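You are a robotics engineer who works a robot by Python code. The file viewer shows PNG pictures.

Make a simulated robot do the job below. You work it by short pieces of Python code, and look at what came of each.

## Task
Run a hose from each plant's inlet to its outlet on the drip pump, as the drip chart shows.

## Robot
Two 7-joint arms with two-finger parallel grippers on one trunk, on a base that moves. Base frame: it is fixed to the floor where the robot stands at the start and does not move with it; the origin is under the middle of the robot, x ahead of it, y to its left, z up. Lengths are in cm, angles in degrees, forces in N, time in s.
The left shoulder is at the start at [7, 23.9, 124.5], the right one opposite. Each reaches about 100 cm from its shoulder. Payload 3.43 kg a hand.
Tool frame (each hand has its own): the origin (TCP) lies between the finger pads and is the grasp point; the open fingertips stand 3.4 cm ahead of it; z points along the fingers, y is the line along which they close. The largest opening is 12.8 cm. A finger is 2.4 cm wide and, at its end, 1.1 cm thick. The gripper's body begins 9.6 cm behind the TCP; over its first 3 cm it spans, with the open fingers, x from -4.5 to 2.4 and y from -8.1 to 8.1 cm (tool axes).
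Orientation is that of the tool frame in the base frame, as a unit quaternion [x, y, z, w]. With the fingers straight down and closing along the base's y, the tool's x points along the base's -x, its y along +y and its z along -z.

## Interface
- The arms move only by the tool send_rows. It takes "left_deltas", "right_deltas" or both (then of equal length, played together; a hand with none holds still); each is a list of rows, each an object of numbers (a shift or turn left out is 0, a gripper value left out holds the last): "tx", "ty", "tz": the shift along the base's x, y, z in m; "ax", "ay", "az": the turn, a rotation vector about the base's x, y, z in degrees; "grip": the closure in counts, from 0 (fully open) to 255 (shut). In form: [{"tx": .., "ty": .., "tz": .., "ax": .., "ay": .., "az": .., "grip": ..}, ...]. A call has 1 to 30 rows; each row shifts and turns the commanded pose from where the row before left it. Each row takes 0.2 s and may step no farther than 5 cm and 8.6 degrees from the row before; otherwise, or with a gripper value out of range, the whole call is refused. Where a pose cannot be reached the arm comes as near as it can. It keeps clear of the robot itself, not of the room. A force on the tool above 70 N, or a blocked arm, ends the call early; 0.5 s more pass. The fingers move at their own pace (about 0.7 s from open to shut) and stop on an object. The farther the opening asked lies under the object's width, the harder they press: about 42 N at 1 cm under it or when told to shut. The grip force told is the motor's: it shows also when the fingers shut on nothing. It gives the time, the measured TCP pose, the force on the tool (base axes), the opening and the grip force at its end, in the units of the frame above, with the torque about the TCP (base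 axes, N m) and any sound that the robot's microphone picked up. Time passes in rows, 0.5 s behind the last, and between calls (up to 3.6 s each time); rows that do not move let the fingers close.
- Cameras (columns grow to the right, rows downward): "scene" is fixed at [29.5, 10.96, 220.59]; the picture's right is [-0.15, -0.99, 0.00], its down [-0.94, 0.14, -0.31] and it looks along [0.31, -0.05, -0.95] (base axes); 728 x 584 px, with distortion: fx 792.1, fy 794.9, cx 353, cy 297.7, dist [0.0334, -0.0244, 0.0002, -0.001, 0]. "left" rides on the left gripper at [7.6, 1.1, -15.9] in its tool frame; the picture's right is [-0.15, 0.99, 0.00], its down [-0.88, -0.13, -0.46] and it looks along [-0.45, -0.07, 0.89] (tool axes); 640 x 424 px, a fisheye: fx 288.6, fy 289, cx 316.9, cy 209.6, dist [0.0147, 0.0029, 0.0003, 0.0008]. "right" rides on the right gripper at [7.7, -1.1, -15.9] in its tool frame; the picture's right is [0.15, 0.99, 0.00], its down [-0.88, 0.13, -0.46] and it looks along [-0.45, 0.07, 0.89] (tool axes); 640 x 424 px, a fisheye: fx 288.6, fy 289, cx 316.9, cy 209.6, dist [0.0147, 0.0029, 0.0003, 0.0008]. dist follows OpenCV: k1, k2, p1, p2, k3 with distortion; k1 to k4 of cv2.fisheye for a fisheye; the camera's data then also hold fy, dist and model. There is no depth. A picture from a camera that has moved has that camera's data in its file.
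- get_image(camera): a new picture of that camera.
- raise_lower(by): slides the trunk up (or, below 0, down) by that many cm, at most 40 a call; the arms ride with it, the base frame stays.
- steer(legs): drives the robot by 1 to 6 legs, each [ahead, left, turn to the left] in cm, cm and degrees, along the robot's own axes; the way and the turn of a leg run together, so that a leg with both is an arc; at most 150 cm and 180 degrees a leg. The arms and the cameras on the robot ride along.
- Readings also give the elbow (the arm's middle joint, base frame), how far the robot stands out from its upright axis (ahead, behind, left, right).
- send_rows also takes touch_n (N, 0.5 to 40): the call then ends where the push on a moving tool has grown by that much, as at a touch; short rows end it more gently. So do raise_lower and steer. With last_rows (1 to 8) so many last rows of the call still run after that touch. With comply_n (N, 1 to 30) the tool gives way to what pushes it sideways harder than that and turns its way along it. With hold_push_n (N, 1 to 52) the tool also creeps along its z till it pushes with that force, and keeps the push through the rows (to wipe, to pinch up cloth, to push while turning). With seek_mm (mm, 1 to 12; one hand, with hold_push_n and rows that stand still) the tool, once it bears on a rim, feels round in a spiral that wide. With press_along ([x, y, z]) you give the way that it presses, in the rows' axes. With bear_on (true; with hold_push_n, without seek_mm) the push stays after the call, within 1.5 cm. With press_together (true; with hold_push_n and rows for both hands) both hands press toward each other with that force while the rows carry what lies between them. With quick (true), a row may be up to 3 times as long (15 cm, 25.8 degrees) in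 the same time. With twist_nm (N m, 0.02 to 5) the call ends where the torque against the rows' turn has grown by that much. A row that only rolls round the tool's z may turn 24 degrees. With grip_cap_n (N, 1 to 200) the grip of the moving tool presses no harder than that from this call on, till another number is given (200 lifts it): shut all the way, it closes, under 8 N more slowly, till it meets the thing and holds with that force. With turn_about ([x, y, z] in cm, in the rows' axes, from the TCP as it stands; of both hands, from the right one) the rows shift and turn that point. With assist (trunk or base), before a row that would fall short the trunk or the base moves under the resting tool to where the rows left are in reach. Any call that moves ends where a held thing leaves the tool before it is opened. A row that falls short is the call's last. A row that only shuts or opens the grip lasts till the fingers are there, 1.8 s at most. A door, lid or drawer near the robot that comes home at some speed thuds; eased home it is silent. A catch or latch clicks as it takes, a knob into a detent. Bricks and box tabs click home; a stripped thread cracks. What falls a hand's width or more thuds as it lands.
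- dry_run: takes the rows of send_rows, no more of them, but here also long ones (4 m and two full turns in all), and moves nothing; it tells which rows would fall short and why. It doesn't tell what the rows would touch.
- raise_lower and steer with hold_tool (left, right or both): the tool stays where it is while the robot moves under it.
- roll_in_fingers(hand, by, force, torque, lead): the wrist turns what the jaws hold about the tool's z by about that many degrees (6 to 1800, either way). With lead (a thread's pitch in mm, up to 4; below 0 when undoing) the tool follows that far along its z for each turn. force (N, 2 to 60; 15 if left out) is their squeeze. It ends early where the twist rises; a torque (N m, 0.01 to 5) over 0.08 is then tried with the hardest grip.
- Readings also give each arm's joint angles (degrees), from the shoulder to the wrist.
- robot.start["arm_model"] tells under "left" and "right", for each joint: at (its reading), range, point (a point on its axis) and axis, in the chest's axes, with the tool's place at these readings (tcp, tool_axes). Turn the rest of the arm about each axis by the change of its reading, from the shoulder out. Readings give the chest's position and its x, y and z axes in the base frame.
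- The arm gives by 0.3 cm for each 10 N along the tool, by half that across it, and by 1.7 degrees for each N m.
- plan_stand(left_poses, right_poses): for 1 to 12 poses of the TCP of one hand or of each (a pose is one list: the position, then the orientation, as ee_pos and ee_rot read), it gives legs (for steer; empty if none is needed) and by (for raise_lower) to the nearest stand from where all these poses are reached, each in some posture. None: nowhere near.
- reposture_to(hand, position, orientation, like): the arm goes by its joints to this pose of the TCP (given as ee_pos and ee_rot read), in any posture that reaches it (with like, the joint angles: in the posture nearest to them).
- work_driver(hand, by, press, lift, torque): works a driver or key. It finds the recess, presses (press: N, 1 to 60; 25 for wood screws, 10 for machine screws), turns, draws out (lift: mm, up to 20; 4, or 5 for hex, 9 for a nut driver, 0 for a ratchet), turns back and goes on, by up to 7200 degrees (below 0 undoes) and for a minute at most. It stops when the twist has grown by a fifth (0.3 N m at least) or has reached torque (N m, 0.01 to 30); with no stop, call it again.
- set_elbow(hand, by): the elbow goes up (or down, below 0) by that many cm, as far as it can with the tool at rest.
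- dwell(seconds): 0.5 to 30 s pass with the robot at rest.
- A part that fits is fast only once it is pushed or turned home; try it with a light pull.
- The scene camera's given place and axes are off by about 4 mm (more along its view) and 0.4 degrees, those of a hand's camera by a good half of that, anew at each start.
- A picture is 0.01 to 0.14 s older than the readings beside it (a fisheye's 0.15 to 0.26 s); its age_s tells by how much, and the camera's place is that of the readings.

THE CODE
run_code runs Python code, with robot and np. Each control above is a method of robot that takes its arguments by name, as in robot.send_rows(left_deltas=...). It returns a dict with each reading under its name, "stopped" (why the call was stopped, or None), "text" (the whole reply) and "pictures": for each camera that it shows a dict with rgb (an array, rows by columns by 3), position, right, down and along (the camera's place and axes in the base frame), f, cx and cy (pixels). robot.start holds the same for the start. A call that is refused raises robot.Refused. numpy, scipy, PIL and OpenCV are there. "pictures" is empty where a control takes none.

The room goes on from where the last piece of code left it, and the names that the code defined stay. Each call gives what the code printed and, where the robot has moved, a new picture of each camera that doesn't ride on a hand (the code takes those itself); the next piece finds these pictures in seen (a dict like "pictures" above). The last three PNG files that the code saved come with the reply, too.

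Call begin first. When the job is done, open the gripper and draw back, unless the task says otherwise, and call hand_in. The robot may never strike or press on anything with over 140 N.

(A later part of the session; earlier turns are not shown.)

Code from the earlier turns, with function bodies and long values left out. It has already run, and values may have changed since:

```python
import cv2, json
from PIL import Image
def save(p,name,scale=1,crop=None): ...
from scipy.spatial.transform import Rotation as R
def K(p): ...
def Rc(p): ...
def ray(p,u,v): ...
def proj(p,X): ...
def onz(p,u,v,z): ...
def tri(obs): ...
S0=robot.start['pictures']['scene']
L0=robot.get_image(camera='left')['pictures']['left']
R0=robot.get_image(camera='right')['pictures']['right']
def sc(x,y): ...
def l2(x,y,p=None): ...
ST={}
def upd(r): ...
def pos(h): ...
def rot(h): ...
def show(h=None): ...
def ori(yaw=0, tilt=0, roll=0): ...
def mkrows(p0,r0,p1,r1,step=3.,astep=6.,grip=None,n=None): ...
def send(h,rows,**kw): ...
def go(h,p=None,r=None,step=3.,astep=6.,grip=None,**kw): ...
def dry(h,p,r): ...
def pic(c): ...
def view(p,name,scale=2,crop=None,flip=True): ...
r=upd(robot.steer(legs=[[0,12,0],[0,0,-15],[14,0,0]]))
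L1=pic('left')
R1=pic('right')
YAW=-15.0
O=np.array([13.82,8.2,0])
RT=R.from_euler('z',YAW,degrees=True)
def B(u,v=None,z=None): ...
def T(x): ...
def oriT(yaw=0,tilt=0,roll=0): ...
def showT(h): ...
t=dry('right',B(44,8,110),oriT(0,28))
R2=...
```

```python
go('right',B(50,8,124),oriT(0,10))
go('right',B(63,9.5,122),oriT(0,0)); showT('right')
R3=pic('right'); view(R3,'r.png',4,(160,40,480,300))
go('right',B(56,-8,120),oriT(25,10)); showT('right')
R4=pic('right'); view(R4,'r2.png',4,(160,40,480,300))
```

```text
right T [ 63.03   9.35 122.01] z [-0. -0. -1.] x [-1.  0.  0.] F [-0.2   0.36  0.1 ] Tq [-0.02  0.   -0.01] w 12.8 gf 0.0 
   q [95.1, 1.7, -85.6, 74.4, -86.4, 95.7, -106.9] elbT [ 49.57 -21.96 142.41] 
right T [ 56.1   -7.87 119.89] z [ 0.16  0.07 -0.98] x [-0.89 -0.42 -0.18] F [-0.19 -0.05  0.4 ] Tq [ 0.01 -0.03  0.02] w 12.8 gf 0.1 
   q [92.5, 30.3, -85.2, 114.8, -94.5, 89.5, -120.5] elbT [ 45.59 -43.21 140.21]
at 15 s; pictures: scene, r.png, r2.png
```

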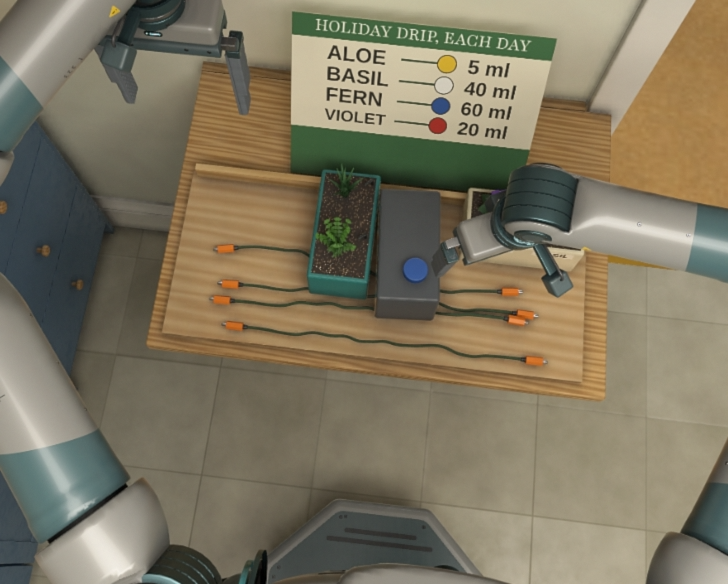

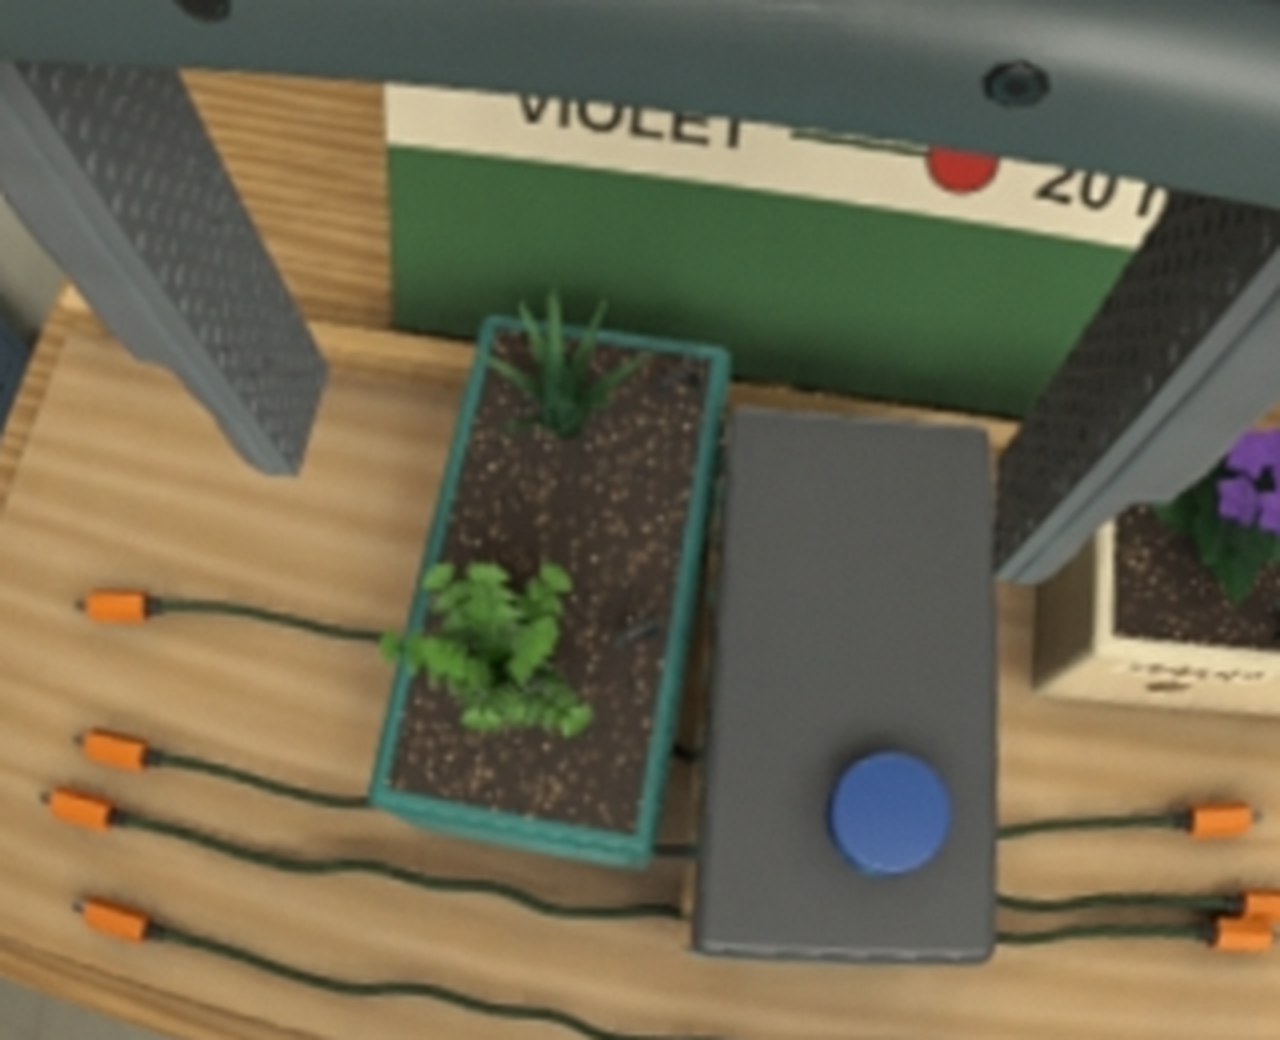

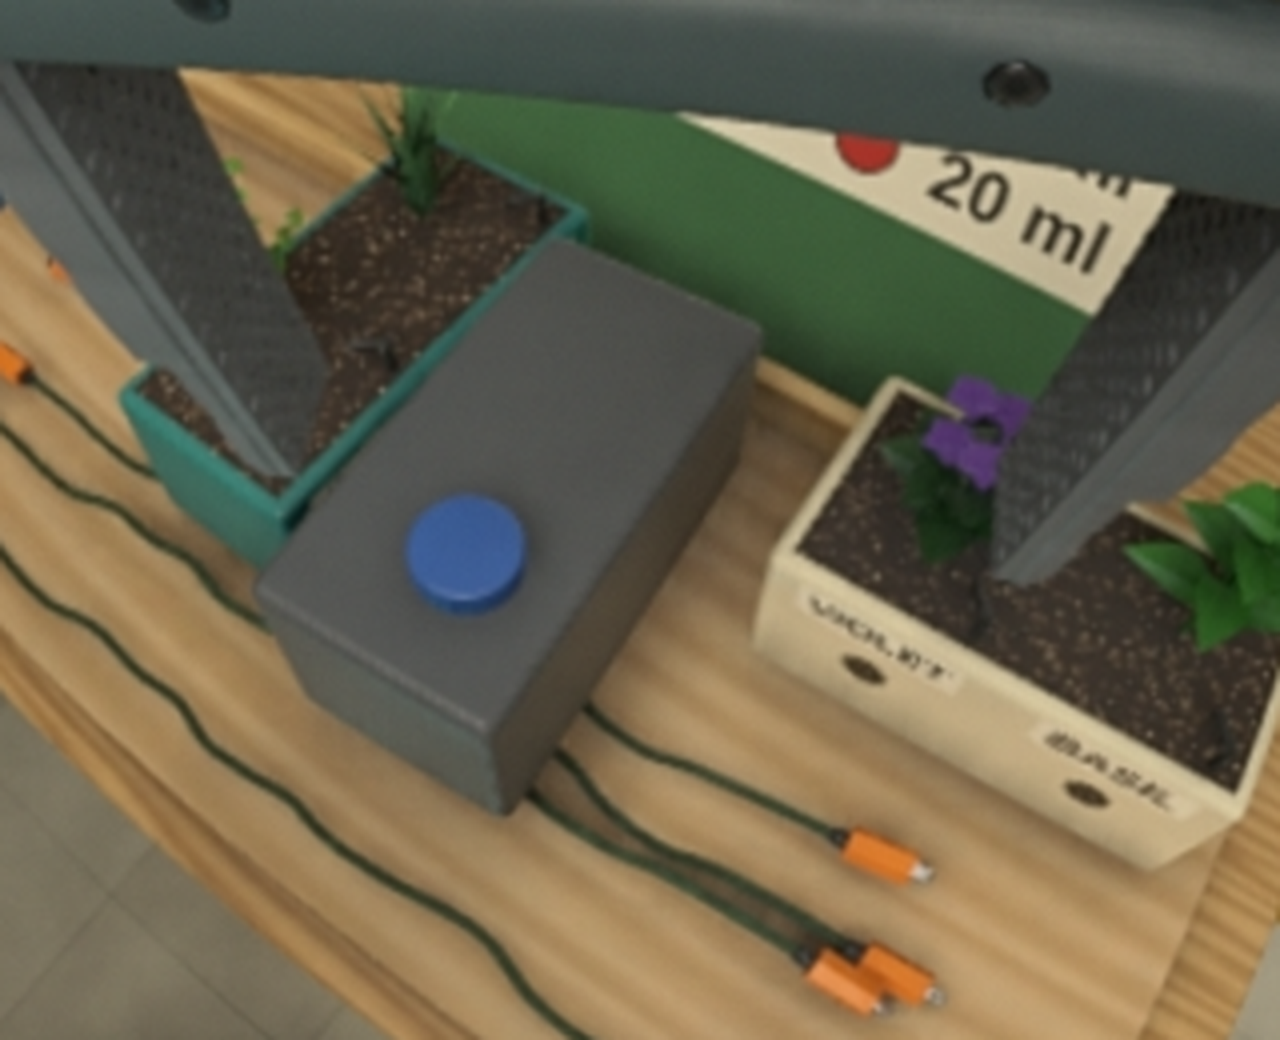

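```python
def px(p,x,y,scale=2,crop=(0,0,640,424),flip=True):
    if flip: return (p,crop[2]-x/scale-.5,crop[3]-y/scale-.5)
    return (p,crop[0]+x/scale-.5,crop[1]+y/scale-.5)
C4=(160,40,480,300)
a=lambda x,y:px(R3,x,y,4,C4); b=lambda x,y:px(R4,x,y,4,C4); c=lambda x,y:px(R2,x,y,5,(200,130,450,300)); c2=lambda x,y:px(R2,x,y)
s=lambda x,y:px(S0,x,y,3,(140,130,630,410),False)
pts={
'pumpFLtop':[a(695,948),b(260,592),c(762,602),s(710,502)],
'pumpFRtop':[a(992,955),b(492,735),s(895,512)],
'pumpBLtop':[a(735,408),b(560,238),c(768,243),s(725,178)],
'pumpBRtop':[a(990,428),b(762,328),c(1050,272),s(900,186)],
'pumpFRbot':[b(507,815),c2(813,608),s(878,571)],
'pumpFLbot':[c2(668,599),s(707,562),b(308,697)],
'cap':[a(889,812),b(466,547),c(1003,468),s(826,418)],
'tealFLtop':[a(372,797),b(123,392),c(317,508),s(504,432)],
'tealFRtop':[a(650,850),b(283,515),c(688,562),s(686,450)],
'tealBLtop':[a(487,317),s(549,120)],
'tealBRtop':[a(729,349),b(586,210),c(755,238),s(722,138)],
'tealFRbot':[c(668,788),s(678,505)],
'tealFLbot':[c(330,735),s(508,487)],
'creamFLtop':[a(1095,650),b(778,560),s(975,333)],
'creamFLbot':[a(1035,690),b(756,650),s(962,384)],
'creamFRbot':[b(1153,868),c2(1030,526),s(1290,422)],
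'creamFRtop':[b(1243,815),c2(1064,455),s(1332,368)],
'creamBLtop':[b(892,378),c(1172,308),s(988,175)],
'violet':[a(1168,686),b(864,670),s(1050,373)],
'basil':[b(1087,794),c2(1006,493),s(1225,392)],
'R1':[a(1220,820),b(882,857),c2(952,558),s(1111,486)],
'L1':[a(116,607),c2(371,458),s(257,356)],
'L2':[a(114,748),c2(351,509),s(271,461)],
'L3':[a(81,809),c2(323,532),s(245,510)],
'L4':[a(115,920),c2(327,581),s(283,587)],
'R4':[c2(1042,680),s(1183,692)],
'trayFL':[c2(202,573),s(68,606)],
'tableFL':[c2(172,592),s(22,650)],
}
for k,o in pts.items():
    X,e=tri(o); oo=[q for q in o if q[0] is not S0]
    print(k,T(X),e, T(tri(oo)[0]) if len(oo)>1 else '')
```

```text
pumpFLtop [54.37  6.62 98.89] [0.12, 0.57, 0.48, 0.87] [54.33  6.28 99.08]
pumpFRtop [55.03 -3.14 98.3 ] [0.38, 0.29, 0.64] [54.97 -3.49 98.45]
pumpBLtop [73.87  7.8  98.38] [0.18, 0.43, 0.44, 0.86] [73.8   7.48 98.54]
pumpBRtop [74.13 -2.   98.83] [0.18, 0.33, 0.39, 0.8] [74.15 -2.27 98.83]
pumpFRbot [54.33 -3.23 89.98] [0.35, 0.48, 0.79] [54.38 -3.64 90.11]
pumpFLbot [53.87  6.67 89.37] [0.44, 0.67, 0.43] [53.7   6.21 89.87]
cap [ 59.37   1.02 100.3 ] [0.1, 0.36, 0.42, 0.75] [ 59.39   0.75 100.36]
tealFLtop [57.67 18.55 97.18] [0.19, 0.33, 0.46, 0.66] [57.53 18.13 97.54]
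tealFRtop [57.49  8.55 97.49] [0.11, 0.31, 0.32, 0.58] [57.39  8.31 97.64]
tealBLtop [80.64 19.82 89.96] [0.19, 0.19] 
tealBRtop [76.89  8.37 97.15] [0.25, 0.28, 0.39, 0.74] [76.77  8.08 97.32]
tealFRbot [56.98  8.77 89.68] [0.61, 0.61] 
tealFLbot [57.39 18.93 88.94] [0.49, 0.49] 
creamFLtop [66.8  -7.07 96.15] [0.38, 0.43, 0.77] [66.77 -7.48 96.12]
creamFLbot [66.82 -7.29 87.94] [0.35, 0.36, 0.69] [66.77 -7.65 87.88]
creamFRbot [ 65.73 -26.2   90.17] [0.5, 0.31, 0.68] [ 66.08 -26.89  89.62]
creamFRtop [ 66.02 -26.25  97.96] [0.5, 0.04, 0.49] [ 66.16 -26.66  97.71]
creamBLtop [76.05 -7.1  97.21] [0.39, 0.49, 0.86] [75.82 -7.52 97.39]
violet [ 66.29 -11.8   92.76] [0.29, 0.43, 0.69] [ 66.39 -12.23  92.45]
basil [ 65.78 -21.64  93.52] [0.44, 0.3, 0.69] [ 65.97 -22.17  93.2 ]
R1 [ 60.97 -16.19  89.76] [0.16, 0.41, 0.32, 0.72] [ 61.12 -16.58  89.44]
L1 [63.9  34.75 88.94] [0.2, 0.47, 0.56] [63.77 34.16 89.48]
L2 [57.46 33.03 88.85] [0.22, 0.31, 0.42] [57.41 32.58 89.3 ]
L3 [54.34 34.02 88.83] [0.28, 0.34, 0.45] [54.31 33.48 89.37]
L4 [49.97 31.1  88.79] [0.23, 0.35, 0.42] [49.96 30.6  89.33]
R4 [ 48.55 -20.    91.01] [0.31, 0.31] 
trayFL [47.91 43.8  87.41] [0.32, 0.32] 
tableFL [45.34 46.12 86.72] [0.46, 0.46]
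at 15 s; pictures: none, as the robot has not moved
```

```python
from scipy.optimize import least_squares
for p_,n_ in [(S0,'scene'),(L0,'left'),(L1,'left'),(R0,'right'),(R1,'right'),(R2,'right'),(R3,'right'),(R4,'right')]: p_['cam']=n_
def pic(c):
    p=robot.get_image(camera=c)['pictures'][c]; p['cam']=c; p['tcp']=(pos(c),rot(c)) if c!='scene' else None; return p
CAL={'scene':np.zeros(6),'left':np.zeros(6),'right':np.zeros(6)}
def cor(p,cal=None):
    c=(cal or CAL)[p['cam']]; M=Rc(p); q=dict(p)
    u_,s_,vt=np.linalg.svd(M); M=u_@vt
    q['position']=np.array(p['position'])+M@c[:3]; M2=M@R.from_rotvec(c[3:],degrees=True).as_matrix()
    q['right'],q['down'],q['along']=M2.T; return q
l1=lambda x,y:px(L1,x,y); r1=lambda x,y:px(R1,x,y); r0=lambda x,y:px(R0,x,y,flip=False); l0=lambda x,y:px(L0,x,y,flip=False)
add={'L4':[l0(558,290),l1(683,768),r1(287,466)],'L3':[l0(585,339),l1(650,733),r1(283,433)],'L2':[l0(573,368),l1(656,704),r1(296,414)],'L1':[l0(586,430),l1(630,649),r1(304,373)],
'R4':[l0(127,267),l1(1075,658),r1(683,541),r0(540,403)],'R1':[l0(169,365),l1(1026,582),r1(656,438),r0(545,517)],'cap':[l0(222,405),l1(963,614),r1(491,385)],
'violet':[l0(186,421),r1(626,381)],'basil':[l0(129,412),r1(711,393)],'tableFL':[l0(727,255),l1(553,818),r1(211,484)],'trayFL':[l0(696,278),l1(573,800)],
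'tealBLtop':[l1(761,490)]}
for k in add: pts[k]=pts[k]+add[k]
def bundle(pts):
    keys=list(pts); X0=np.array([tri(pts[k])[0] for k in keys])
    def f(x):
        cal={'scene':x[:6],'left':x[6:12],'right':x[12:18]}; X=x[18:].reshape(-1,3); res=[]; cache={}
        for k,Xk in zip(keys,X):
            for p,u,v in pts[k]:
                if id(p) not in cache: cache[id(p)]=cor(p,cal)
                res+=list((proj(cache[id(p)],Xk)[0]-[u,v])/0.7)
        res+=list(x[:6]/[.4,.4,.8,.4,.4,.4])+list(x[6:12]/.25)+list(x[12:18]/.25)
        return np.array(res)
    r=least_squares(f,np.r_[np.zeros(18),X0.ravel()],loss='soft_l1')
    cal={'scene':r.x[:6],'left':r.x[6:12],'right':r.x[12:18]}
    return cal,dict(zip(keys,r.x[18:].reshape(-1,3)))
cal,XX=bundle(pts); print(cal)
for k in XX: print(k,T(XX[k]),[round(float(np.linalg.norm(proj(cor(p,cal),XX[k])[0]-[u,v])),1) for p,u,v in pts[k]])
```

```text
{'scene': array([ 1.11, -0.05, -0.74, -0.05,  0.35, -0.39]), 'left': array([-0.39,  0.15,  0.35,  0.24,  0.01, -0.64]), 'right': array([-0.96,  0.41, -0.16,  0.67,  0.22, -0.77])}
pumpFLtop [54.38  5.42 99.41] [0.3, 3.8, 1.2, 1.0]
pumpFRtop [55.17 -4.5  98.99] [0.2, 0.4, 0.5]
pumpBLtop [73.95  6.78 98.46] [0.3, 1.3, 0.9, 0.3]
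pumpBRtop [74.4  -3.04 98.89] [0.4, 0.7, 0.4, 0.3]
pumpFRbot [54.56 -4.65 90.12] [1.1, 0.8, 1.3]
pumpFLbot [53.93  5.32 89.7 ] [0.8, 0.3, 1.5]
cap [ 59.53  -0.18 100.56] [0.9, 0.7, 0.7, 0.6, 0.7, 0.5, 1.2]
tealFLtop [57.5  17.26 97.62] [0.6, 1.9, 0.5, 0.6]
tealFRtop [57.49  7.34 97.8 ] [0.7, 1.0, 0.7, 1.4]
tealBLtop [77.18 17.37 96.8 ] [0.4, 0.0, 0.7]
tealBRtop [76.97  7.35 97.21] [0.3, 1.2, 0.1, 0.6]
tealFRbot [57.2   7.3  89.46] [0.5, 0.6]
tealFLbot [57.14 17.43 89.29] [0.1, 0.1]
creamFLtop [66.95 -8.3  96.64] [0.6, 0.6, 0.6]
creamFLbot [66.9  -8.57 88.46] [0.4, 0.3, 1.0]
creamFRbot [ 66.53 -27.83  89.9 ] [1.0, 0.6, 0.5]
creamFRtop [ 66.74 -27.72  97.96] [0.4, 1.4, 1.3]
creamBLtop [76.44 -8.21 97.25] [0.3, 0.8, 0.6]
violet [ 66.5  -13.06  93.24] [0.5, 0.2, 0.2, 0.3, 0.5]
basil [ 66.43 -23.07  93.52] [0.6, 0.7, 0.2, 0.2, 0.5]
R1 [ 61.34 -17.53  89.82] [0.7, 0.9, 0.7, 0.5, 0.3, 0.2, 1.1, 2.5]
L1 [63.47 33.32 89.26] [0.9, 0.4, 0.0, 0.3, 0.1, 1.0]
L2 [57.01 31.46 89.38] [0.4, 0.8, 0.5, 0.3, 0.5, 1.2]
L3 [53.91 32.4  89.41] [0.3, 0.7, 0.2, 0.3, 0.1, 1.4]
L4 [49.56 29.48 89.44] [0.3, 0.2, 0.3, 0.1, 0.1, 1.3]
R4 [ 49.34 -22.23  90.15] [0.9, 0.2, 0.3, 0.8, 1.7, 2.5]
trayFL [47.24 41.77 88.16] [0.1, 0.3, 0.5, 0.4]
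tableFL [44.95 44.36 87.05] [0.7, 1.8, 1.2, 0.6, 1.1]
at 15 s; pictures: none, as the robot has not moved
```

```python
def pic(c,wait=0.6):
    if wait: upd(robot.dwell(seconds=wait))
    r=robot.get_image(camera=c); p=r['pictures'][c]; p['cam']=c
    if c!='scene': p['tcp']=(pos(c),rot(c))
    return p
R4b=pic('right'); print(R4b['position'],R4['position'],R4b['along'],R4['along'])
g=lambda p:cv2.cvtColor(p['rgb'],cv2.COLOR_RGB2GRAY).astype(np.float32)[170:290,200:400]
print(cv2.phaseCorrelate(g(R4),g(R4b)))
def mark(p,Xs,name,scale=4,crop=C4,flip=True,corr=True):
    im=cv2.resize(p['rgb'][crop[1]:crop[3],crop[0]:crop[2]],None,fx=scale,fy=scale,interpolation=cv2.INTER_CUBIC)
    for u,v in proj(cor(p) if corr else p,Xs):
        cv2.drawMarker(im,(int(round((u-crop[0]+.5)*scale)),int(round((v-crop[1]+.5)*scale))),(255,0,255),cv2.MARKER_CROSS,10,1)
    if flip: im=im[::-1,::-1]
    Image.fromarray(np.ascontiguousarray(im)).save(name)
def tool(h,x): return pos(h)+rot(h).apply(np.array(x,float))
tips=[[x,y,z] for x in(-1.2,1.2) for y in(-6.4,6.4) for z in (3.4,0)]
mark(R4b,tool('right',tips),'r.png')
L2=pic('left'); mark(L2,tool('left',tips),'l.png')
```

```text
[ 56.02 -16.89 134.21] [ 56.01 -16.96 134.08] [ 0.58  0.16 -0.8 ] [ 0.58  0.17 -0.8 ]
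((0.26674397049509935, 1.1330637278706774), 0.9397358909447988)
at 16 s; pictures: scene, r.png, l.png
```

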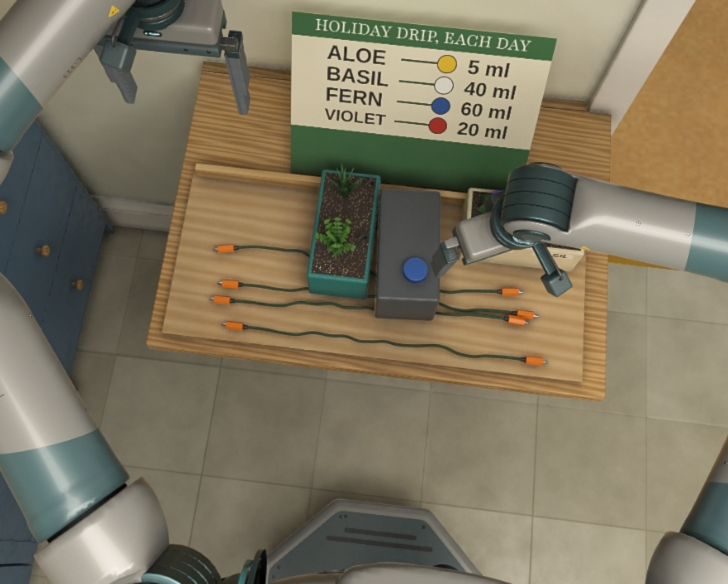

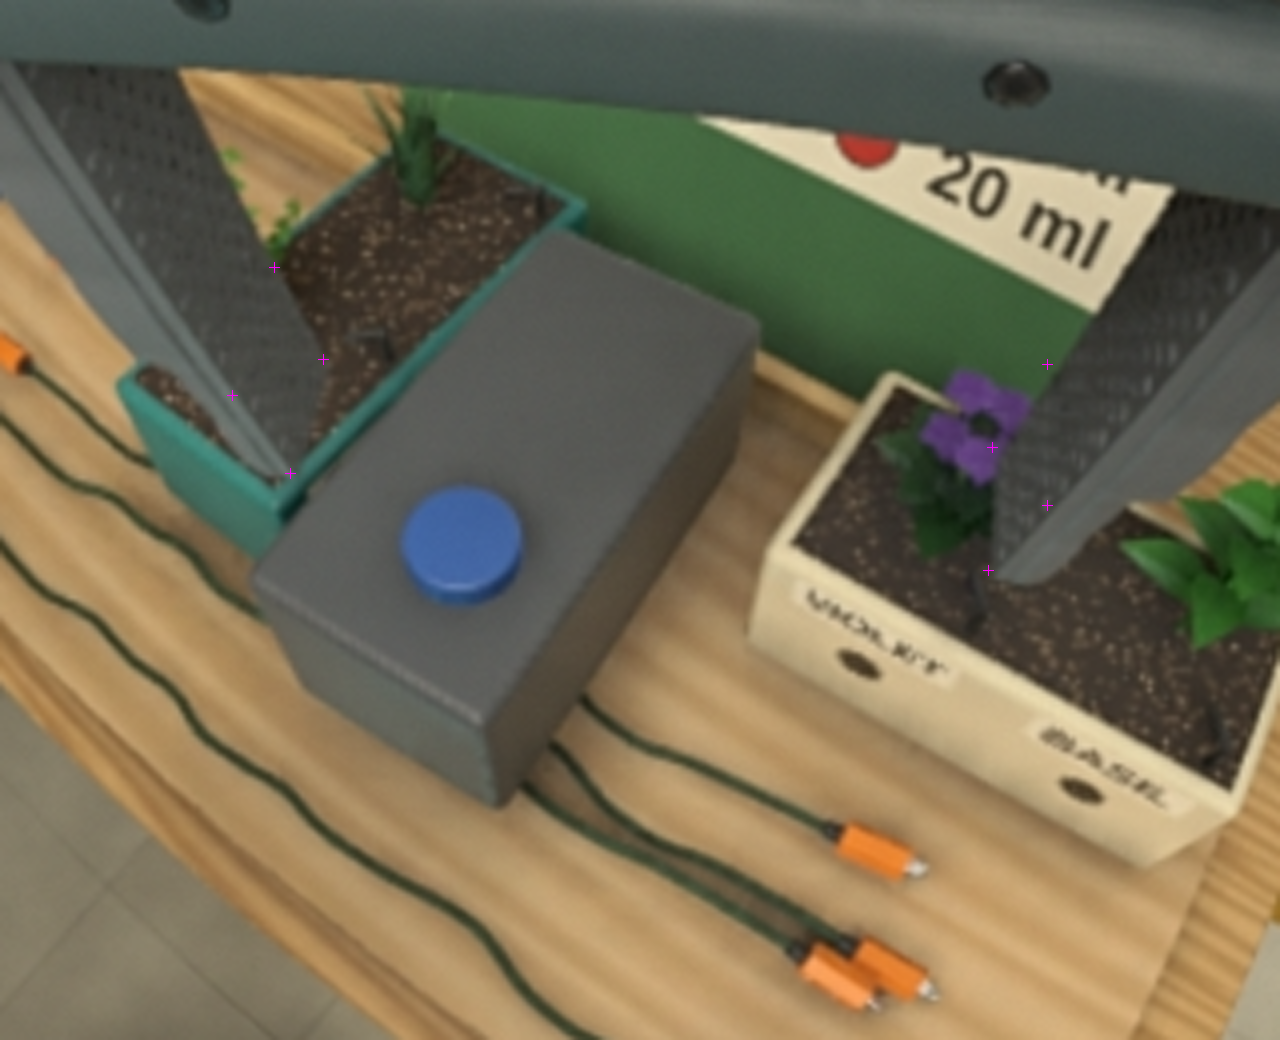

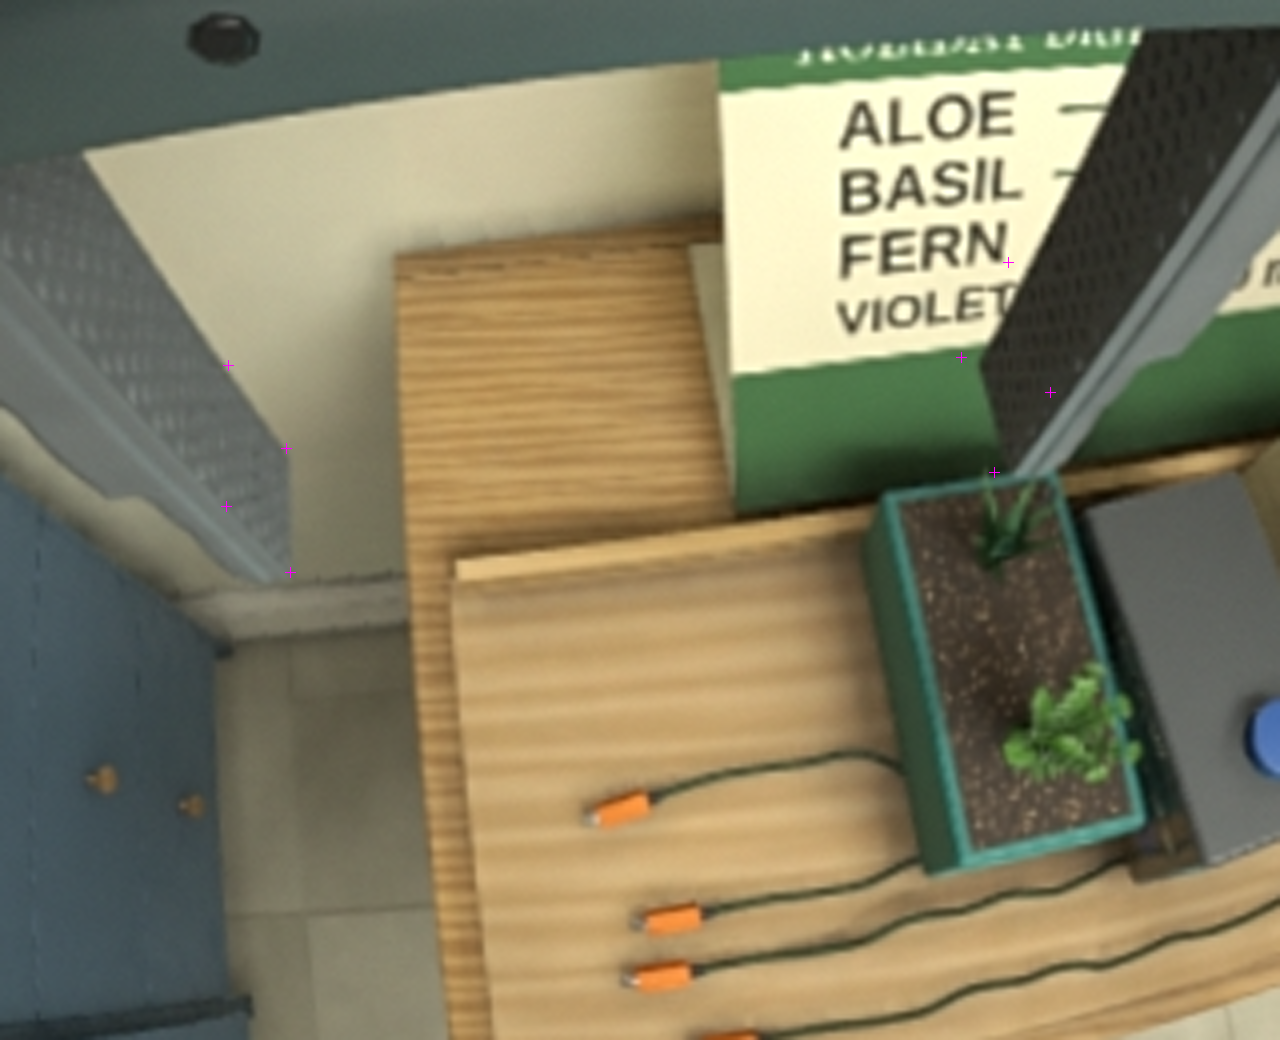

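```python
import datetime
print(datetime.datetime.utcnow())
VR=[R4b]
for P,o in [((56,-12,120),(-15,10,0)),((52,-3,116),(0,20,0)),((60,4,122),(0,0,0)),((56,12,120),(-20,12,0)),((56,0,124),(20,10,10))]:
    go('right',B(*P),oriT(*o)); VR.append(pic('right',1.0))
go('right',B(48,-22,128),oriT(0,0))
VL=[L2]
for P,o in [((60,30,122),(-25,10,0)),((56,32,116),(-10,15,0)),((54,20,118),(0,18,0)),((60,10,122),(-10,0,0)),((56,4,122),(20,10,0)),((56,16,124),(-25,10,-10))]:
    go('left',B(*P),oriT(*o)); VL.append(pic('left',1.0))
go('left',B(52,34,128),oriT(0,0))
showT('left');showT('right')
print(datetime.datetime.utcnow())
view(VL[2],'l.png',4,C4);view(VR[2],'r.png',4,C4)
```

```text
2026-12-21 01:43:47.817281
left T [ 52.04  33.83 127.85] z [ 0. -0. -1.] x [-1.  0. -0.] F [-0.81  0.3   0.2 ] Tq [-0.03 -0.02  0.03] w 12.81 gf 0.1 
   q [103.1, 59.7, -85.0, 114.2, -77.3, 101.6, -124.0] elbT [ 30.33  59.12 144.05] 
right T [ 47.98 -21.85 128.08] z [-0.  0. -1.] x [-1.  0.  0.] F [-0.15  0.17 -0.2 ] Tq [ 0.02  0.01 -0.01] w 12.8 gf 0.1 
   q [100.9, 47.8, -80.1, 123.4, -73.8, 100.6, -102.1] elbT [ 37.41 -53.43 144.86] 
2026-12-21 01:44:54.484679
at 53 s; pictures: scene, l.png, r.png
```

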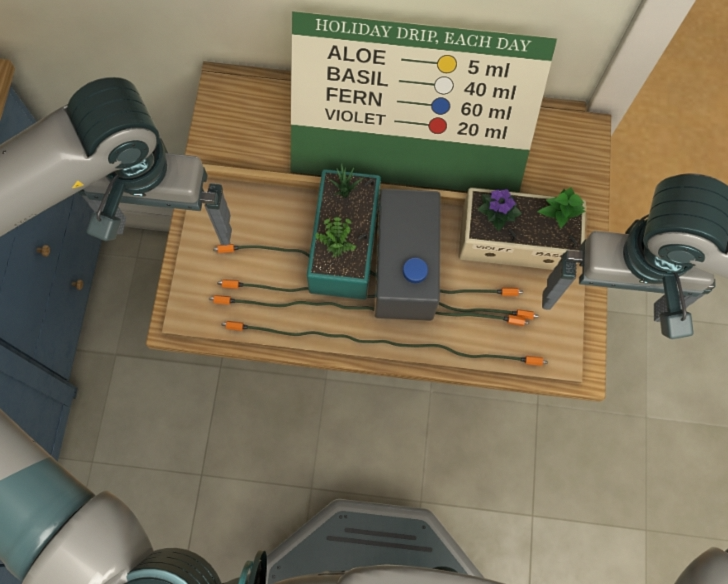

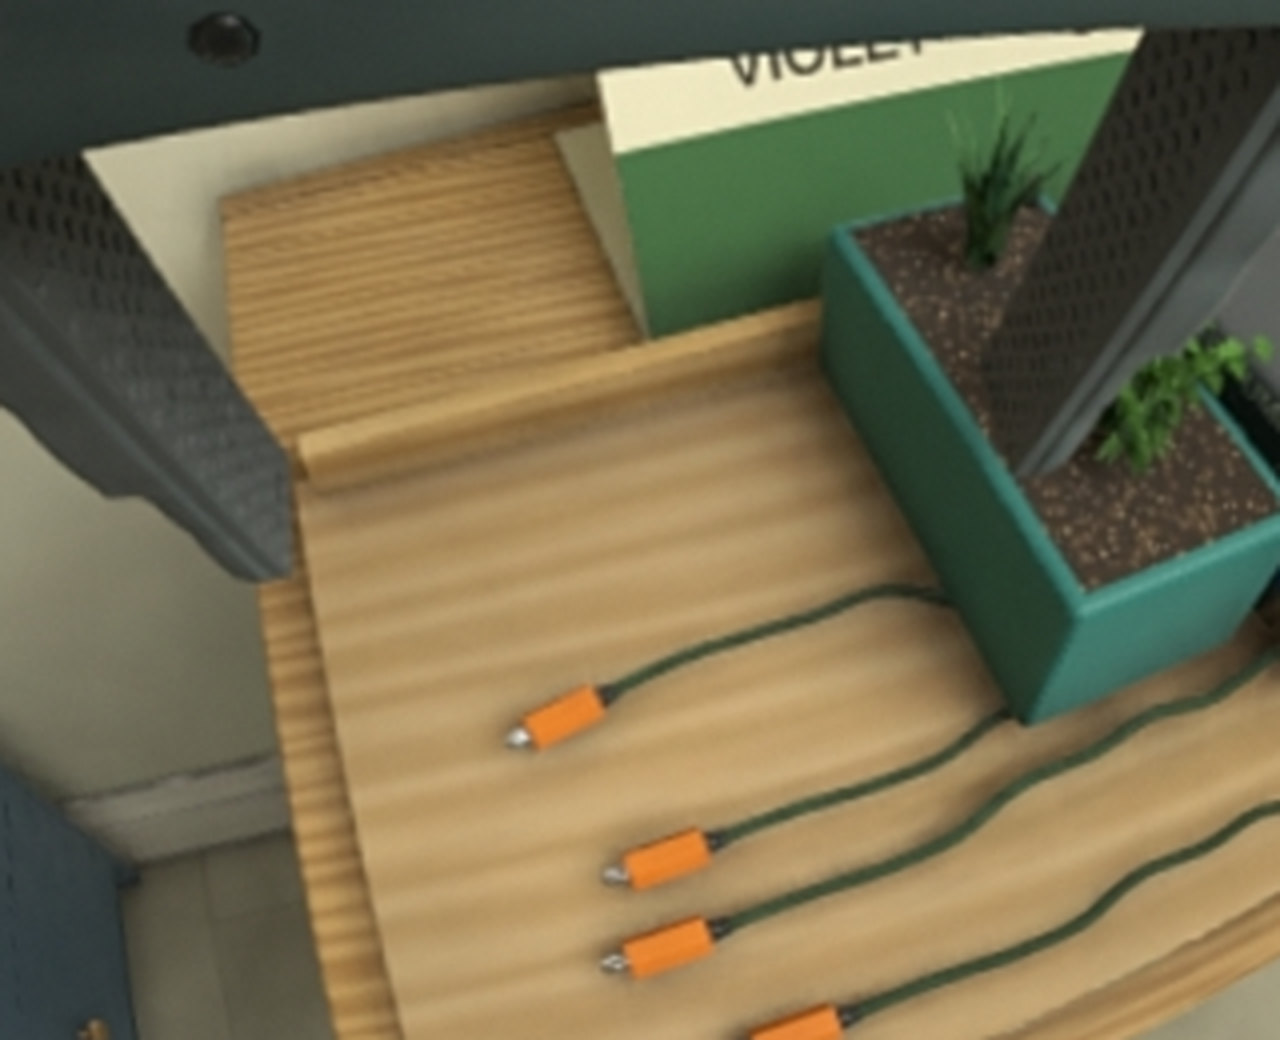

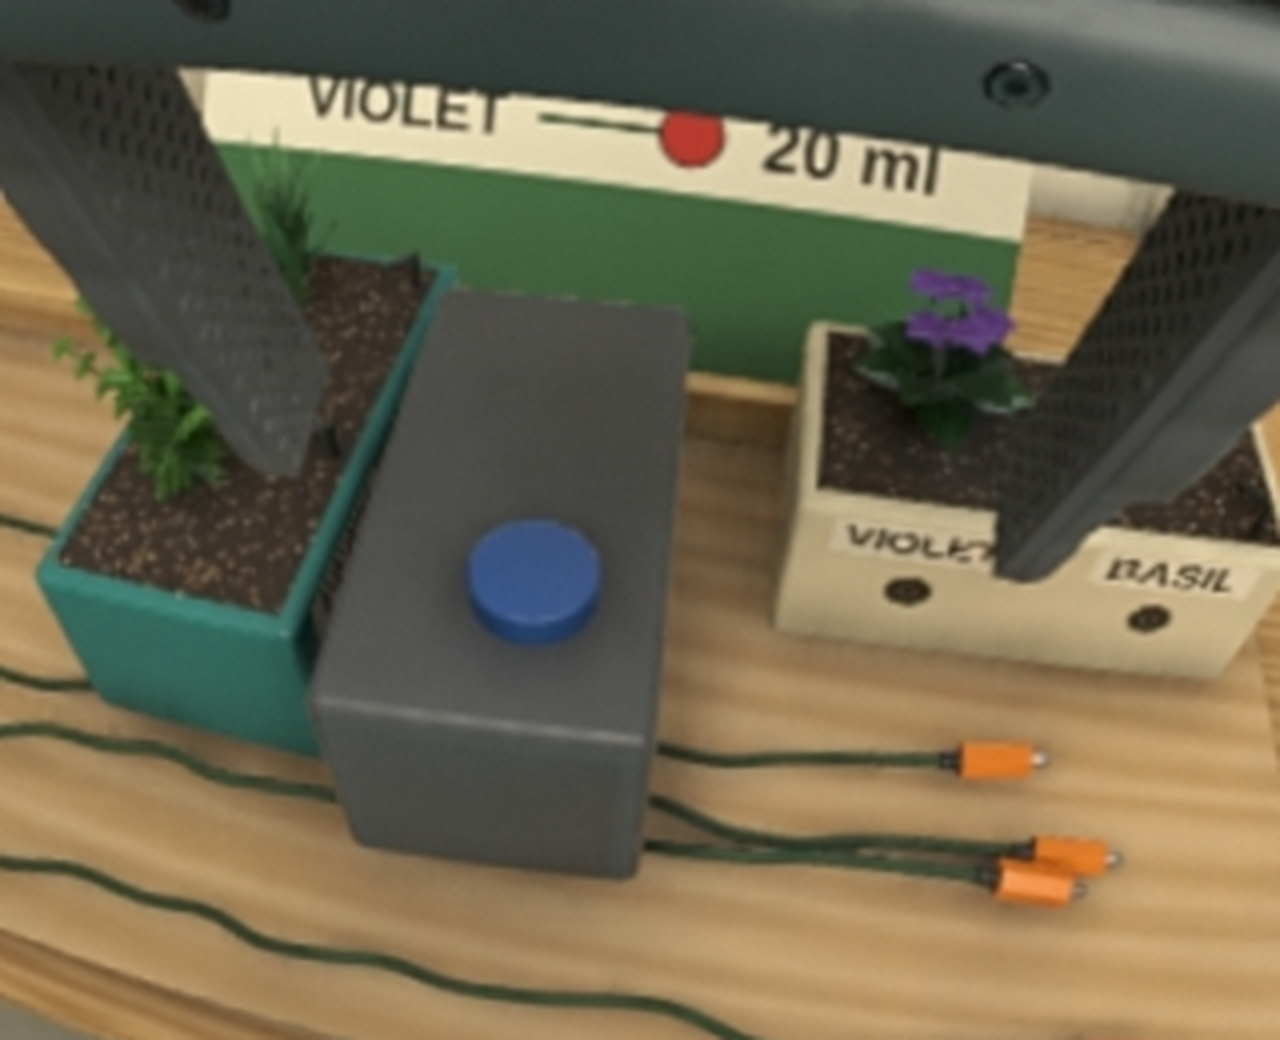

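```python
S1=seen['scene']; S1['cam']='scene'
def gmask(views):
    st=np.stack([cv2.GaussianBlur(cv2.cvtColor(v['rgb'],cv2.COLOR_RGB2GRAY),(5,5),0).astype(float) for v in views])
    return st
def polymask(cam):
    m=np.full((424,640),255,np.uint8)
    if cam=='right': poly=[(0,0),(1280,0),(1280,380),(1045,385),(915,505),(840,548),(810,545),(808,470),(895,335),(420,295),(492,430),(478,492),(445,492),(375,435),(235,280),(0,280)]
    else: poly=[(0,0),(1280,0),(1280,270),(1035,275),(915,425),(850,495),(820,492),(802,432),(880,275),(375,335),(474,470),(474,548),(440,545),(370,505),(225,372),(0,372)]
    P=np.array([(640-x/2,424-y/2) for x,y in poly]).astype(np.int32); cv2.fillPoly(m,[P],0)
    c=np.zeros_like(m); cv2.circle(c,(317,210),310,255,-1)
    return cv2.erode(m&c,np.ones((7,7),np.uint8))
MASK={'left':polymask('left'),'right':polymask('right')}
sift=cv2.SIFT_create(contrastThreshold=0.02,enable_precise_upscale=True) if True else None
views=VR+VL+[S1]
feat=[]
for v in views:
    gr=cv2.cvtColor(v['rgb'],cv2.COLOR_RGB2GRAY); kp,de=sift.detectAndCompute(gr,MASK.get(v['cam']))
    feat.append((np.array([k.pt for k in kp]),de))
def rays(p,uv):
    pt=np.array(uv,float).reshape(-1,1,2)
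    n=(cv2.fisheye.undistortPoints if p['model']=='fisheye' else cv2.undistortPoints)(pt,K(p),np.array(p['dist'],float))[:,0]
    d=np.c_[n,np.ones(len(n))]; return d/np.linalg.norm(d,axis=1)[:,None]
def pairres(pa,pb,da,db):
    A=da@Rc(pa).T; Bq=db@Rc(pb).T; t=np.array(pb['position'])-pa['position']
    n=np.cross(A,Bq); nn=np.linalg.norm(n,axis=1); dist=(n@t)/nn
    s=np.einsum('ij,ij->i',np.cross(t,Bq),n)/nn**2; s2=np.einsum('ij,ij->i',np.cross(t,A),n)/nn**2
    return dist/np.hypot(s/pa['f'],s2/pb['f']),s,s2
bf=cv2.BFMatcher(); M=[]
for i in range(len(views)):
    for j in range(i+1,len(views)):
        m=[x for x,y in bf.knnMatch(feat[i][1],feat[j][1],k=2) if x.distance<0.7*y.distance]
        if len(m)<4: continue
        da=rays(views[i],feat[i][0][[x.queryIdx for x in m]]); db=rays(views[j],feat[j][0][[x.trainIdx for x in m]])
        e,s_,s2=pairres(views[i],views[j],da,db); ok=(abs(e)<5)&(s_>15)&(s2>15)&(s_<250)
        if ok.sum()>=4: M.append((i,j,da[ok],db[ok]))
print(len(M),sum(len(m[2]) for m in M))
nv=len(views)
def f(x):
    cal={'scene':x[:6],'left':x[6:12],'right':x[12:18]}; vs=[cor(v,cal) for v in views]
    for k in range(nv-1):
        vs[k]=cor(vs[k],{vs[k]['cam']:x[18+6*k:24+6*k]})
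    res=[pairres(vs[i],vs[j],da,db)[0]/0.5 for i,j,da,db in M]
    return np.r_[np.concatenate(res),x[:6]/[.4,.4,.8,.4,.4,.4],x[6:18]/.22,x[18:]/0.05]
r=least_squares(f,np.zeros(18+6*(nv-1)),loss='soft_l1'); x=r.x
print(x[:18].reshape(3,6)); print(x[18:].reshape(-1,6)); print(np.median(abs(f(x*0)))*.5,np.median(abs(r.fun))*.5)
print(np.sqrt(np.diag(np.linalg.inv(r.jac.T@r.jac)))[:18].reshape(3,6))
```

```text
89 3237
[[ 0.2  -0.48  0.29 -0.23  0.29  0.11]
 [-0.04 -0.02  0.37  0.01  0.2  -0.  ]
 [ 0.09  0.11 -0.15  0.12  0.04 -0.14]]
[[-0.01 -0.03  0.02 -0.01  0.06 -0.09]
 [ 0.01  0.   -0.01  0.16 -0.03  0.01]
 [ 0.03  0.03  0.03 -0.05  0.02 -0.05]
 [ 0.03  0.   -0.14 -0.01 -0.04  0.05]
 [-0.02  0.07 -0.   -0.01  0.09  0.05]
 [-0.06 -0.08  0.01  0.02 -0.07 -0.01]
 [ 0.02  0.04 -0.18  0.    0.08 -0.02]
 [-0.09 -0.09  0.09 -0.    0.05  0.  ]
 [ 0.   -0.    0.01 -0.01 -0.05  0.06]
 [ 0.01 -0.02 -0.04 -0.01 -0.15 -0.05]
 [-0.   -0.01  0.11 -0.03  0.07  0.03]
 [ 0.04  0.02 -0.01  0.07 -0.    0.07]
 [-0.02  0.02 -0.    0.   -0.03 -0.17]]
0.6669984071824672 0.21071133733370945
[[0.23 0.24 0.26 0.1  0.09 0.08]
 [0.08 0.11 0.12 0.08 0.08 0.08]
 [0.07 0.11 0.12 0.08 0.08 0.08]]
at 53 s; pictures: none, as the robot has not moved
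```

```python
CAL={'scene':x[:6].copy(),'left':x[6:12].copy(),'right':x[12:18].copy()}
def TRI(obs):
    X,e=tri([(cor(p),u,v) for p,u,v in obs]); return T(X),e
def ONZ(o,z): return T(onz(cor(o[0]),o[1],o[2],z))
a=lambda x,y:px(VR[2],x,y,4,C4); b=lambda x,y:px(R4b,x,y,4,C4); c=lambda x,y:px(VL[2],x,y,4,C4); d=lambda x,y:px(L2,x,y,4,C4)
pts={
'pumpFLtop':[a(312,693),b(254,580),s(710,502),d(1208,862)],
'pumpFRtop':[a(650,740),b(486,724),s(895,512)],
'pumpBLtop':[a(447,289),b(560,230),s(725,178),d(1087,510)],
'pumpBRtop':[a(688,313),b(760,320),s(900,186),d(1240,474)],
'pumpFRbot':[a(635,880),b(502,806),s(878,571)],
'pumpFLbot':[a(355,845),s(707,562),b(302,688),d(1135,882)],
'cap':[a(535,571),b(462,538),s(826,418)],
'tealFLtop':[a(38,568),b(118,382),c(1083,603),s(504,432),d(960,858)],
'tealFRtop':[a(292,628),b(277,505),s(686,450),d(1144,820)],
'tealBLtop':[c(836,228),s(549,120),d(884,493)],
'tealBRtop':[a(458,268),b(586,203),s(722,138),d(1058,476)],
'tealFLbot':[a(98,700),c(1028,724),s(508,487),d(928,876)],
'tealBLbot':[c(823,355),d(864,548)],
'creamFLtop':[a(800,497),b(772,550),s(975,333)],
'creamFLbot':[a(777,627),b(750,640),s(962,384)],
'creamFRbot':[a(1218,678),b(1147,866),s(1290,422)],
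'creamBLtop':[a(812,323),b(889,372),s(988,175)],
'violet':[a(908,591),b(859,664),s(1050,373)],
'basil':[a(1148,619),b(1081,791),s(1225,392)],
'R1':[a(997,761),b(876,851),s(1111,486)],
'L1':[c(564,717),d(622,809),s(257,356)],
'L2':[c(666,858),d(671,919),s(271,461)],
'railL top front':[c(302,452),d(457,580),s(168,120)],
'railL top back':[c(298,436),d(455,561),s(168,100)],
'railL bot':[c(312,492),s(166,135)],
'chartBL':[c(650,338),d(737,513),s(452,128)],
'chart green top L':[c(615,156),d(732,375)],
}
for k,o in pts.items(): print(k,*TRI(o))
print('chart top',TRI([px(S0,293,12,1,flip=False),px(VL[0],722,20,4,C4)]))
```

```text
pumpFLtop [54.17  6.42 99.56] [0.11, 0.2, 0.24, 0.11]
pumpFRtop [54.81 -3.29 99.37] [0.06, 0.02, 0.06]
pumpBLtop [73.6   7.61 98.63] [0.05, 0.19, 0.13, 0.1]
pumpBRtop [73.88 -2.11 98.98] [0.16, 0.15, 0.13, 0.13]
pumpFRbot [54.32 -3.29 89.9 ] [0.11, 0.16, 0.06]
pumpFLbot [53.57  6.45 90.11] [0.07, 0.08, 0.07, 0.05]
cap [ 59.25   0.9  100.54] [0.06, 0.02, 0.04]
tealFLtop [57.37 18.2  98.  ] [0.05, 0.09, 0.14, 0.07, 0.11]
tealFRtop [57.2   8.4  98.11] [0.03, 0.06, 0.28, 0.22]
tealBLtop [76.62 18.05 97.45] [0.09, 0.07, 0.07]
tealBRtop [76.32  8.1  97.58] [0.1, 0.16, 0.21, 0.32]
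tealFLbot [56.76 18.28 90.18] [0.1, 0.03, 0.08, 0.08]
tealBLbot [75.98 18.16 90.28] [0.12, 0.12]
creamFLtop [66.46 -7.16 97.16] [0.09, 0.1, 0.12]
creamFLbot [66.38 -7.4  89.12] [0.05, 0.07, 0.08]
creamFRbot [ 65.92 -26.7   89.61] [0.16, 0.06, 0.19]
creamBLtop [76.18 -7.2  97.13] [0.03, 0.05, 0.06]
violet [ 66.11 -12.    93.05] [0.07, 0.03, 0.07]
basil [ 66.01 -22.    93.07] [0.05, 0.07, 0.11]
R1 [ 60.88 -16.36  89.8 ] [0.06, 0.03, 0.04]
L1 [63.32 34.04 89.8 ] [0.05, 0.06, 0.02]
L2 [56.96 32.25 89.77] [0.05, 0.03, 0.05]
railL top front [76.77 41.3  92.29] [0.14, 0.06, 0.19]
railL top back [78.05 41.45 92.01] [0.07, 0.05, 0.04]
railL bot [76.96 41.78 89.5 ] [0.05, 0.05]
chartBL [79.4  24.96 90.11] [0.48, 0.11, 0.44]
chart green top L [85.02 24.82 96.81] [0.1, 0.1]
chart top (array([ 94.67,  24.49, 114.66]), [0.05, 0.05])
at 53 s; pictures: none, as the robot has not moved
```

```python
P=B(47,17,104); o=oriT(-45,25)
t=dry('left',P,o); print(t)
P2=B(50,16,106); o2=oriT(-35,25); print(dry('left',P2,o2))
view(VL[3],'l.png',4,C4); view(VL[6],'l2.png',4,C4)
```

```text
every row is in reach
every row is in reach
at 53 s; pictures: scene, l.png, l2.png
```

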